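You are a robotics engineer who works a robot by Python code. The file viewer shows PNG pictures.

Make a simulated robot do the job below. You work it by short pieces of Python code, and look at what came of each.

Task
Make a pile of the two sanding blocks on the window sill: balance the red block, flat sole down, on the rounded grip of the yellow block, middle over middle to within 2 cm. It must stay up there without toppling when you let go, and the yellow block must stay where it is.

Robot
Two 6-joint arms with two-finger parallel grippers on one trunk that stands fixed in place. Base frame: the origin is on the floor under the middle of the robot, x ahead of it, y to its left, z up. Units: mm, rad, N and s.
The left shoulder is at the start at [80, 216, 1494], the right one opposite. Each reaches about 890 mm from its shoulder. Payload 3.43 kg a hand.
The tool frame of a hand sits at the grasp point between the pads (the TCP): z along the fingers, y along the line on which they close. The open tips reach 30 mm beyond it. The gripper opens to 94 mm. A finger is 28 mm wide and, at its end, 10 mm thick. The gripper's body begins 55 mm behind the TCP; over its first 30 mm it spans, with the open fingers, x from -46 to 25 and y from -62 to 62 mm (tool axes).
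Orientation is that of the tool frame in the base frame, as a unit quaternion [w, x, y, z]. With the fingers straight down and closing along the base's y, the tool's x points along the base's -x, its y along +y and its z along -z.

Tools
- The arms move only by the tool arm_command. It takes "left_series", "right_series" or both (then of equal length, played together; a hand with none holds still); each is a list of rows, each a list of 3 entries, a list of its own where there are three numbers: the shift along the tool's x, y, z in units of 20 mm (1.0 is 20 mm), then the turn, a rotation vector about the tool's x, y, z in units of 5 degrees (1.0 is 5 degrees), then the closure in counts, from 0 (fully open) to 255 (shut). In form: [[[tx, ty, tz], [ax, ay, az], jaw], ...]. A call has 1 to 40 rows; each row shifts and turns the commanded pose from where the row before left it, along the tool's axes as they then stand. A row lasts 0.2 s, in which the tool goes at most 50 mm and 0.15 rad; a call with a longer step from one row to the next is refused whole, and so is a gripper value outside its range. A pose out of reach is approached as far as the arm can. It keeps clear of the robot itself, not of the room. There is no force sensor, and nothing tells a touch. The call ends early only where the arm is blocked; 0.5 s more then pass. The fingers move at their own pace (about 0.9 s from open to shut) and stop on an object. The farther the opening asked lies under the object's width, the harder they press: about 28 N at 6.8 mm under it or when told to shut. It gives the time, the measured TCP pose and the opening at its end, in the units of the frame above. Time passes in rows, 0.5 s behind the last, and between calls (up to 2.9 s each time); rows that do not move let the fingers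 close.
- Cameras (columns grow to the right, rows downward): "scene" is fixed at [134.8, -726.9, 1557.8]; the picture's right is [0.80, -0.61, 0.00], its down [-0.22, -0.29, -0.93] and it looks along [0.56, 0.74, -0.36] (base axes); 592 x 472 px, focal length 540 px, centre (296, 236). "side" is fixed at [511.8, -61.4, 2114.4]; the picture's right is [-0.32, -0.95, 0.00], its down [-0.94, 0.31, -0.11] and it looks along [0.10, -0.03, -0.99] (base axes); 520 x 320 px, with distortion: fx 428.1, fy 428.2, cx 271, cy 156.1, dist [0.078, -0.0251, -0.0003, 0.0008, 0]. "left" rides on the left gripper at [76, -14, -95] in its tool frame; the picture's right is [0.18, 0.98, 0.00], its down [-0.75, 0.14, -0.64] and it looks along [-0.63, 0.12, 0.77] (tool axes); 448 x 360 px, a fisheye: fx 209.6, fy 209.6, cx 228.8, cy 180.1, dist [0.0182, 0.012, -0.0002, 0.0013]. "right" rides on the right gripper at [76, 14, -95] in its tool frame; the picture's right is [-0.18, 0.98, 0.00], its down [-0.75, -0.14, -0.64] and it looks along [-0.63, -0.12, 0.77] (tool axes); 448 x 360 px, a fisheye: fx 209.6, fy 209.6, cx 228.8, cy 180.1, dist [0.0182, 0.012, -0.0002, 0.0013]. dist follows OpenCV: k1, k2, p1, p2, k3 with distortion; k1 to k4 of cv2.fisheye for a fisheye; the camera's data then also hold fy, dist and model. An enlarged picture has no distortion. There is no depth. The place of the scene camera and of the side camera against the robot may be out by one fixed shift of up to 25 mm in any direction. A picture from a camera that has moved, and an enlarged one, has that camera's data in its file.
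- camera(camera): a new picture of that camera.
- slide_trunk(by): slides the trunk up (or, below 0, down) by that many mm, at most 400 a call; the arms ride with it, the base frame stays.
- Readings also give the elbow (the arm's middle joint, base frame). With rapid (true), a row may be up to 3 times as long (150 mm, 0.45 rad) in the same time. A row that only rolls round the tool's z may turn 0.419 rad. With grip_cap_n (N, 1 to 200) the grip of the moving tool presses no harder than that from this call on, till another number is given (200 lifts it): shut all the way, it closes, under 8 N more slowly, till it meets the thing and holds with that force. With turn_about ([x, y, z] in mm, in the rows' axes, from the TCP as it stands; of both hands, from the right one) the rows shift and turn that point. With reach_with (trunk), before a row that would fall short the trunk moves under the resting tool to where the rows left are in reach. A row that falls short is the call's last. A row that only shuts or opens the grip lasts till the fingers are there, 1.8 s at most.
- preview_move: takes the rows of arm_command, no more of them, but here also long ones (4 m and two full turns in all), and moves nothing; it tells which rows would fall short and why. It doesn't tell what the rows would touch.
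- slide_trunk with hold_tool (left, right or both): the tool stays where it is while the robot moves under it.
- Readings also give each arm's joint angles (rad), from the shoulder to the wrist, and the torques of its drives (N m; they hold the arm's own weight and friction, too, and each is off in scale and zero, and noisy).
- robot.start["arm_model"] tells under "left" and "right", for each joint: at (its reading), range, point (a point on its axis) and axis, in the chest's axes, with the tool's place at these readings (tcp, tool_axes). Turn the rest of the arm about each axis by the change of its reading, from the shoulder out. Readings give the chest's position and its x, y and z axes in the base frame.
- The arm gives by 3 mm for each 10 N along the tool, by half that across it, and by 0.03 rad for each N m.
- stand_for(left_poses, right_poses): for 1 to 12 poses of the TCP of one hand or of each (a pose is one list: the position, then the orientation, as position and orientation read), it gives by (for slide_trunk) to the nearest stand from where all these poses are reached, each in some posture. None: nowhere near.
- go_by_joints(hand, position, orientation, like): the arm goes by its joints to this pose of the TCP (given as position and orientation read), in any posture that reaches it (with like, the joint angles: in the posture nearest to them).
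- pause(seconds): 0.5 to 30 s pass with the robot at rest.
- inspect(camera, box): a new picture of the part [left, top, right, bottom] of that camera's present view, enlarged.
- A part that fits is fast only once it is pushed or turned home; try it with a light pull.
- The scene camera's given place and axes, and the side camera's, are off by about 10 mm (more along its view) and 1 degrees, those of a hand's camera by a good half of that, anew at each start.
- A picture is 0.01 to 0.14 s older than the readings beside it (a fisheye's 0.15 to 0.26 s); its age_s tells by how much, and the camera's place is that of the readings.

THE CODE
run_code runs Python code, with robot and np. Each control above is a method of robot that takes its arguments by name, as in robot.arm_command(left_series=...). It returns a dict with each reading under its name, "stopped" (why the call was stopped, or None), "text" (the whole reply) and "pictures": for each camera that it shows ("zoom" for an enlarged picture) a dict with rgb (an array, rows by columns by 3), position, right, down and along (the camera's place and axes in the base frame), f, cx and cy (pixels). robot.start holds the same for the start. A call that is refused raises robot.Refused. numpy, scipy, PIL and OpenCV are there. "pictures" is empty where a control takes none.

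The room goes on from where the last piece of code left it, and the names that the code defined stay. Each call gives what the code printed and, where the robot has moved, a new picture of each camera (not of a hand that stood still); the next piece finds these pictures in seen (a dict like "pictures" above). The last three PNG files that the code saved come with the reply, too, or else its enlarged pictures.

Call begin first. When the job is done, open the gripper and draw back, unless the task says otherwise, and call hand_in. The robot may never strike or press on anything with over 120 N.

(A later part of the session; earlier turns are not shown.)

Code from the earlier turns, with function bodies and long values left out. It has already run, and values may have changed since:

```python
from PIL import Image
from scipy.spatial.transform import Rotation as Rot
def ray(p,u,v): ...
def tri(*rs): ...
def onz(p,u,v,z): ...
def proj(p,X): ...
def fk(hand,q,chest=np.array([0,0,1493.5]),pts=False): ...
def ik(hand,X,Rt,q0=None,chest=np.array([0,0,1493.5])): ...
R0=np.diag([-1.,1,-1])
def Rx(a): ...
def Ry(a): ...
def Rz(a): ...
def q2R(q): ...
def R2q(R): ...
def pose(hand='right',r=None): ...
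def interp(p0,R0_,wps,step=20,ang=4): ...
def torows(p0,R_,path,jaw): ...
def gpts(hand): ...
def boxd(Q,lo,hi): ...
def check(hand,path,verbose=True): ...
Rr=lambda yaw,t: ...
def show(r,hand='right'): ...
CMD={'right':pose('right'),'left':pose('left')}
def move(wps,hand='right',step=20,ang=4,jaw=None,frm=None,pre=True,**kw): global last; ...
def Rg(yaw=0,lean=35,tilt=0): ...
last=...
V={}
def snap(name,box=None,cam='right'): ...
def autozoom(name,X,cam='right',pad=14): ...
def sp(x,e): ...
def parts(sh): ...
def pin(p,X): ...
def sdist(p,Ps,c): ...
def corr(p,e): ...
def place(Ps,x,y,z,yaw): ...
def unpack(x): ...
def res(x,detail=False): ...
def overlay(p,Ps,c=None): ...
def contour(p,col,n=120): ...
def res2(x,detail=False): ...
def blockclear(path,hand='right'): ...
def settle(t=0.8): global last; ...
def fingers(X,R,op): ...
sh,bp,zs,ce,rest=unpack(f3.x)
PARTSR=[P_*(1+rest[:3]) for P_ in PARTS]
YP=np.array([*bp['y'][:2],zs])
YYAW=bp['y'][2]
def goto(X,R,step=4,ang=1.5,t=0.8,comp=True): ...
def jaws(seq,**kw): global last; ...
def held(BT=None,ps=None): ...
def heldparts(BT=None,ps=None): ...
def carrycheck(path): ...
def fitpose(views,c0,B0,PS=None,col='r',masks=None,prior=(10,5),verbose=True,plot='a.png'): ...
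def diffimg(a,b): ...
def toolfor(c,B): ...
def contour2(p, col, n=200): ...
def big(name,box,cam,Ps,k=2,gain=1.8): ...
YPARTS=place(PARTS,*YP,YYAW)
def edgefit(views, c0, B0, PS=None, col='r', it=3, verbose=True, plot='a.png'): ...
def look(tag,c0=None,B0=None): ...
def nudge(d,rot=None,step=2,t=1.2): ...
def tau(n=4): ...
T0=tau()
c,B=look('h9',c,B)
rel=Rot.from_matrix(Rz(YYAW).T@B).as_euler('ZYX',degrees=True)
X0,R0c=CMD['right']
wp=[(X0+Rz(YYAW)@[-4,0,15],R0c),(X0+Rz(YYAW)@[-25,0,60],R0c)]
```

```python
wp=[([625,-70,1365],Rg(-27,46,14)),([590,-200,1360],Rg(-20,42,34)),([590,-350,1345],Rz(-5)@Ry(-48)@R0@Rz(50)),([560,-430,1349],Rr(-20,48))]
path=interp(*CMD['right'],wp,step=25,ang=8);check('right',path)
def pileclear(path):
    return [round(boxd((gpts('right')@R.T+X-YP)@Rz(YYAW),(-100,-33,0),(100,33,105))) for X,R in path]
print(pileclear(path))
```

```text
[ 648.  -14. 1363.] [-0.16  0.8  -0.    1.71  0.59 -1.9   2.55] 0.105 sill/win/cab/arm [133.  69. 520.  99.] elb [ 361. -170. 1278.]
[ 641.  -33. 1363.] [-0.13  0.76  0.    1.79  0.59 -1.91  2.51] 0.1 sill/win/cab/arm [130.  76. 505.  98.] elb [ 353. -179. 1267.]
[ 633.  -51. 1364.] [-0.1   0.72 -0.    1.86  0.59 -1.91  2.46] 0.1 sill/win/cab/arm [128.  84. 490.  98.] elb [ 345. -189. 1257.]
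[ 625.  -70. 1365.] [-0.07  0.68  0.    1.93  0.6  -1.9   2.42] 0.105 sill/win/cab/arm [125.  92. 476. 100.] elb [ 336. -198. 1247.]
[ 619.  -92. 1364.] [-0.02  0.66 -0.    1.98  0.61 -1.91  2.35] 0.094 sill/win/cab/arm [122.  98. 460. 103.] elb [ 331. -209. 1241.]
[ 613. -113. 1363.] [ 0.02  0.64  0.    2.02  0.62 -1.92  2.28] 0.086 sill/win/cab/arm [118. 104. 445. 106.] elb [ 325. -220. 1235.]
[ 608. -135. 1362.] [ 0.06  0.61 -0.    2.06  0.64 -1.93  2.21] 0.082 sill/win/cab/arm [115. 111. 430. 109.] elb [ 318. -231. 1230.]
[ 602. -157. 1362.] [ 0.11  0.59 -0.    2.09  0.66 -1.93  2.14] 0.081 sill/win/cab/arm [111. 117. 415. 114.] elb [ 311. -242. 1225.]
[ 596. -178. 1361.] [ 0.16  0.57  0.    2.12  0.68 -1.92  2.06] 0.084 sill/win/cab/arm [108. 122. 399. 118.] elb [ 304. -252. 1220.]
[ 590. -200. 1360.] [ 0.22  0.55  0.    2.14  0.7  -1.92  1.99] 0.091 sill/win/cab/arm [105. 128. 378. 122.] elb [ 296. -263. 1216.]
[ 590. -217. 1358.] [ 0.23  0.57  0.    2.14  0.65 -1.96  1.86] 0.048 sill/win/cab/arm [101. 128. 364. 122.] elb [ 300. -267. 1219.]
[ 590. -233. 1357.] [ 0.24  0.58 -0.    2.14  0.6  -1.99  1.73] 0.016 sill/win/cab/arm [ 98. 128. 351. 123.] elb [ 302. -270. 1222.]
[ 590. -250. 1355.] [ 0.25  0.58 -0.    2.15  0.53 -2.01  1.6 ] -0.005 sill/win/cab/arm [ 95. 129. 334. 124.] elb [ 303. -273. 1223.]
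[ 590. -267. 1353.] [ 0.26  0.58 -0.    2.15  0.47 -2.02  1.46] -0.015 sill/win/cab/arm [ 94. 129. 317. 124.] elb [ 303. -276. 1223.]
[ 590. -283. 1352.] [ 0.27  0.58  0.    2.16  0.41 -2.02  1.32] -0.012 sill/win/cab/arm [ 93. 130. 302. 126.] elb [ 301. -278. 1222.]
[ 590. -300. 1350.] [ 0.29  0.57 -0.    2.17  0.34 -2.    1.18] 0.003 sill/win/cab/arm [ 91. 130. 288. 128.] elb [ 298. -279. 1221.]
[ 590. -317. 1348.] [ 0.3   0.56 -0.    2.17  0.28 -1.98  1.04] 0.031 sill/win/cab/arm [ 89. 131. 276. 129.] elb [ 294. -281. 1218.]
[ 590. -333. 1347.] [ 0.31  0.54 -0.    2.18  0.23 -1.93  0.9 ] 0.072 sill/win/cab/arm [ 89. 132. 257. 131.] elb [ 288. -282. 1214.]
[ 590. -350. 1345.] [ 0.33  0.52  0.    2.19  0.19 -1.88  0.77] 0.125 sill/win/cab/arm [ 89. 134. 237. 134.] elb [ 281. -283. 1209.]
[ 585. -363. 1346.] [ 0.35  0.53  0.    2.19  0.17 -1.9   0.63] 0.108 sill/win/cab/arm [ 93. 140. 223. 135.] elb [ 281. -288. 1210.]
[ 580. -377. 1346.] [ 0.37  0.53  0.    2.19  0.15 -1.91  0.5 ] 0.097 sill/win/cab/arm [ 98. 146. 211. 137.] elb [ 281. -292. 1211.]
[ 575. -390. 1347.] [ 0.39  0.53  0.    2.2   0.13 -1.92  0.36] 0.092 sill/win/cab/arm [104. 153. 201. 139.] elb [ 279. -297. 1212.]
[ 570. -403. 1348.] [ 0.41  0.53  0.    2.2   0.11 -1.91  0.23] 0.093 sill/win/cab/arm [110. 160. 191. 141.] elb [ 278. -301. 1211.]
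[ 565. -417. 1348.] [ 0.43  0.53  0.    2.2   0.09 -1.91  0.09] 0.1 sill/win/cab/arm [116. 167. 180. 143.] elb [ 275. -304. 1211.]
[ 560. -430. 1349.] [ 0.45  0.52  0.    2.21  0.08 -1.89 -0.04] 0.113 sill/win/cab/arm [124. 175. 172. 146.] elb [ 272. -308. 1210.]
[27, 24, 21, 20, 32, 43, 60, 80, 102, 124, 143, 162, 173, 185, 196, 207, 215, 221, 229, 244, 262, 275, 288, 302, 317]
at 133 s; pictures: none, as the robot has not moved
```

```python
wp=[([625,-70,1368],Rg(-27,46,14)),([590,-200,1355],Rg(-20,42,40)),([590,-350,1340],Rz(-5)@Ry(-52)@R0@Rz(50)),([560,-430,1349],Rr(-20,48))]
print(pileclear(interp(*CMD['right'],wp,step=25,ang=8)))
move(wp[:2],step=10,ang=2.5);move(wp[2:],step=12,ang=4)
settle(20)
snap('e2s',[225,170,325,265],'scene');snap('e2d',[140,105,260,180],'side')
c2,B2=edgefit([('e2s','s',lambda q:q[1]<270 or q[0]>335),('e2d','d',lambda q:True)],c,B,plot=None)
Image.fromarray(np.vstack([overlay(corr(V['e2s'],ce['s']),[P_@B2.T+c2 for P_ in PARTSR]+YPARTS)[:,:520],overlay(corr(V['e2d'],ce['d']),[P_@B2.T+c2 for P_ in PARTSR]+YPARTS)])).save('a.png')
show(last,'left')
```

```text
[28, 25, 24, 23, 32, 42, 58, 79, 101, 123, 144, 164, 177, 190, 202, 210, 217, 227, 243, 261, 275, 288, 302, 317]
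t 138.2 stopped None pos [591.3, -201.7, 1356.3] ori [0.063, 0.65, 0.604, 0.458] open 93.7 
 q [0.218, 0.504, 0.0, 2.18, 0.677, -1.841, 1.909] tau [-0.03, 11.24, 0.98, 3.44, 0.13, 0.47, 0.02] chest [-0.1, 0.2, 1504.9]
 err [ 1.3 -1.7  1.3] [0.324 0.539 0.191]
t 143.9 stopped None pos [559.9, -432.0, 1349.3] ori [0.398, 0.157, 0.901, -0.07] open 93.7 
 q [0.454, 0.531, 0.0, 2.204, 0.086, -1.902, -0.045] tau [0.07, 10.98, 1.03, 3.62, -0.02, 0.61, 0.01] chest [-0.1, 0.1, 1504.9]
 err [-0.1 -2.   0.3] [0.047 0.327 0.201]
settled [ 559.8 -431.7 1349.3] err [-0.2 -1.7  0.3] [0.132 0.205 0.255] open 93.7 tau [0.35, 11.42, 1.0, 3.59, -0.06, 0.55, 0.03]
rel to yellow [-0.086  0.064 -2.604] yaw/pitch/roll [-0.114 -0.923  0.175] sd [0.147 0.127 0.906 0.636 0.425 0.076]
t 163.9 stopped None pos [433.1, 184.1, 1051.9] ori [0.053, 0.001, 0.999, 0.001] open 94.1 
 q [-0.096, -0.012, 0.0, 2.061, -0.012, -1.943, 0.091] tau [-0.97, 9.3, 0.41, 6.98, 0.01, 0.1, 0.07] chest [-0.2, 0.2, 1504.9]
at 164 s; pictures: scene, right, side, e2s.png, e2d.png, a.png
```

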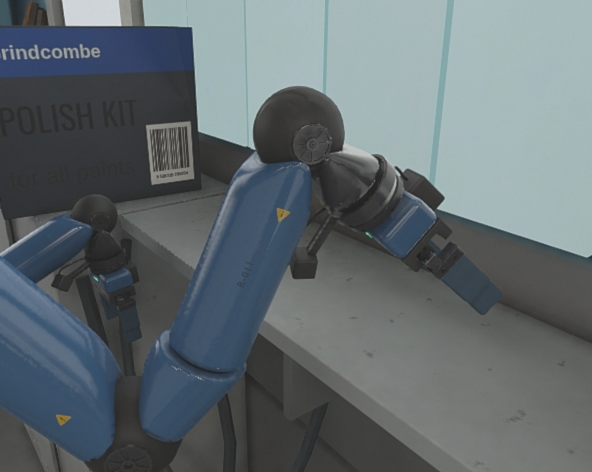

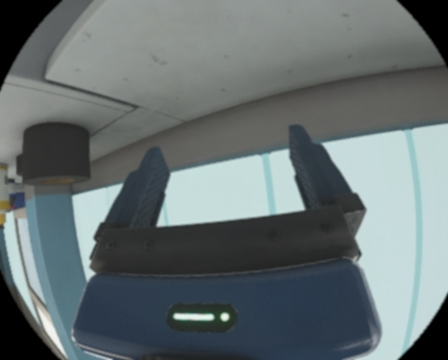

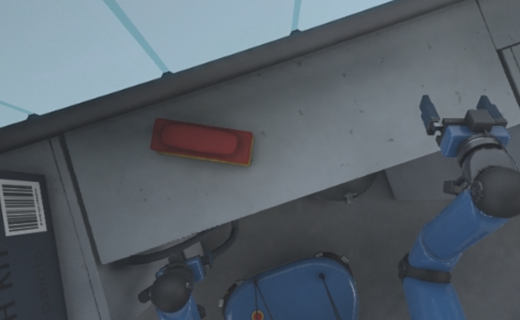

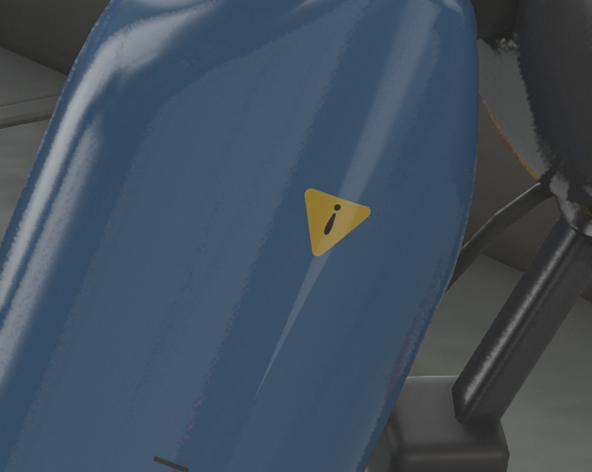

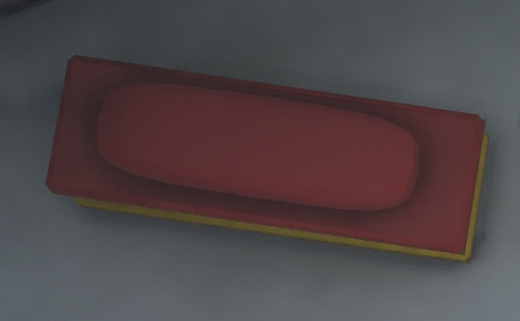

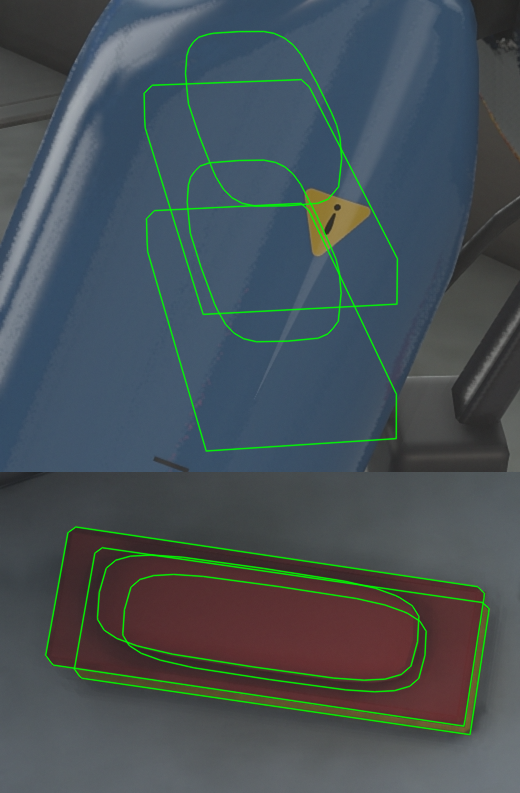

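```python
move([([600,-385,1340],Rz(-5)@Ry(-48)@R0@Rz(50)),([650,-335,1325],Rg(0,35,36))],step=12,ang=4);settle(3)
snap('e3s',[225,170,325,265],'scene');snap('e3d',[140,105,260,180],'side')
c2,B2=edgefit([('e3s','s',lambda q:q[1]<190 or q[0]>345),('e3d','d',lambda q:True)],c,B,plot=None)
Image.fromarray(np.vstack([overlay(corr(V['e3s'],ce['s']),[P_@B2.T+c2 for P_ in PARTSR]+YPARTS)[:,:520],overlay(corr(V['e3d'],ce['d']),[P_@B2.T+c2 for P_ in PARTSR]+YPARTS)])).save('a.png')
```

```text
t 169.5 stopped None pos [650.2, -336.5, 1325.7] ori [0.0, 0.576, 0.707, 0.41] open 93.7 
 q [0.468, 0.761, 0.0, 1.576, 0.892, -1.923, 1.407] tau [-0.02, 15.34, 1.15, 5.24, 0.53, 0.4, -0.02] chest [0.1, 0.1, 1504.9]
 err [ 0.2 -1.5  0.7] [0.361 0.557 0.258]
settled [ 649.9 -336.4 1326. ] err [-0.1 -1.4  1. ] [0.166 0.495 0.357] open 93.7 tau [0.06, 14.94, 0.74, 4.64, 0.49, 0.33, -0.01]
rel to yellow [-0.172  0.104 -1.991] yaw/pitch/roll [-0.21  -0.117 -0.087] sd [0.057 0.066 0.08  0.067 0.165 0.031]
at 173 s; pictures: scene, right, side, e3s.png, e3d.png, a.png
```

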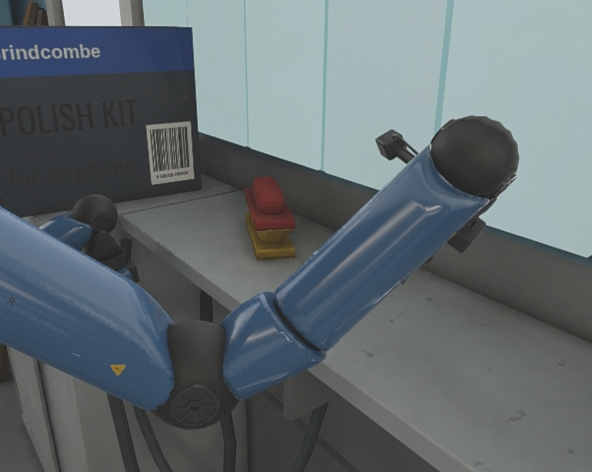

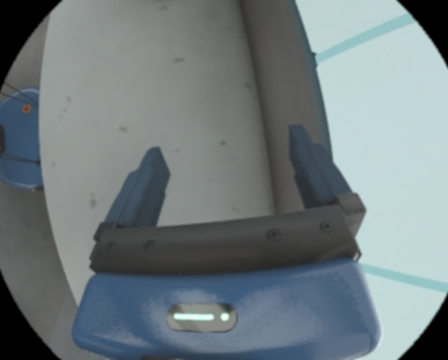

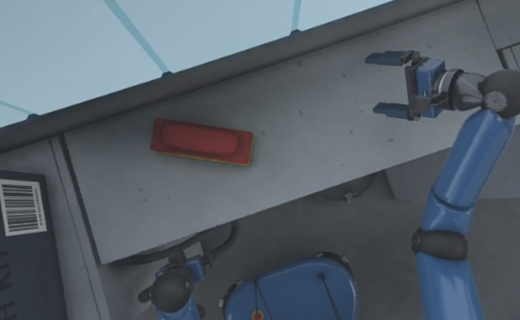

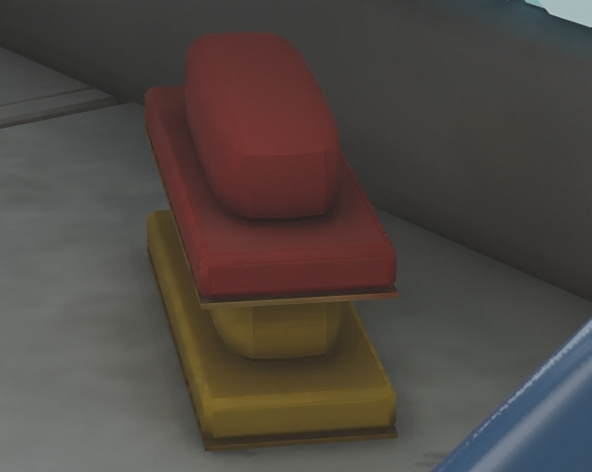

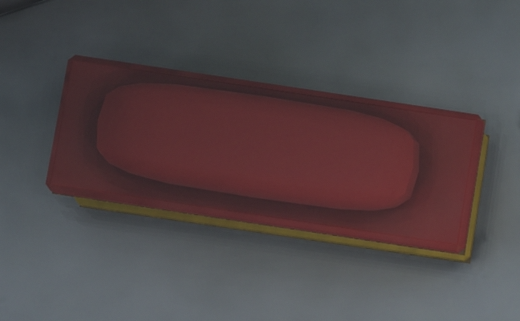

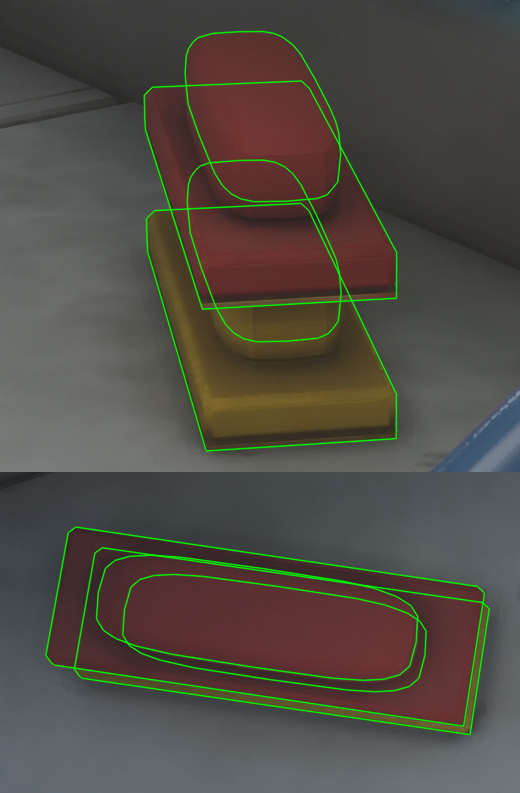

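Request:
hand_in()

```text
Handed in.
```

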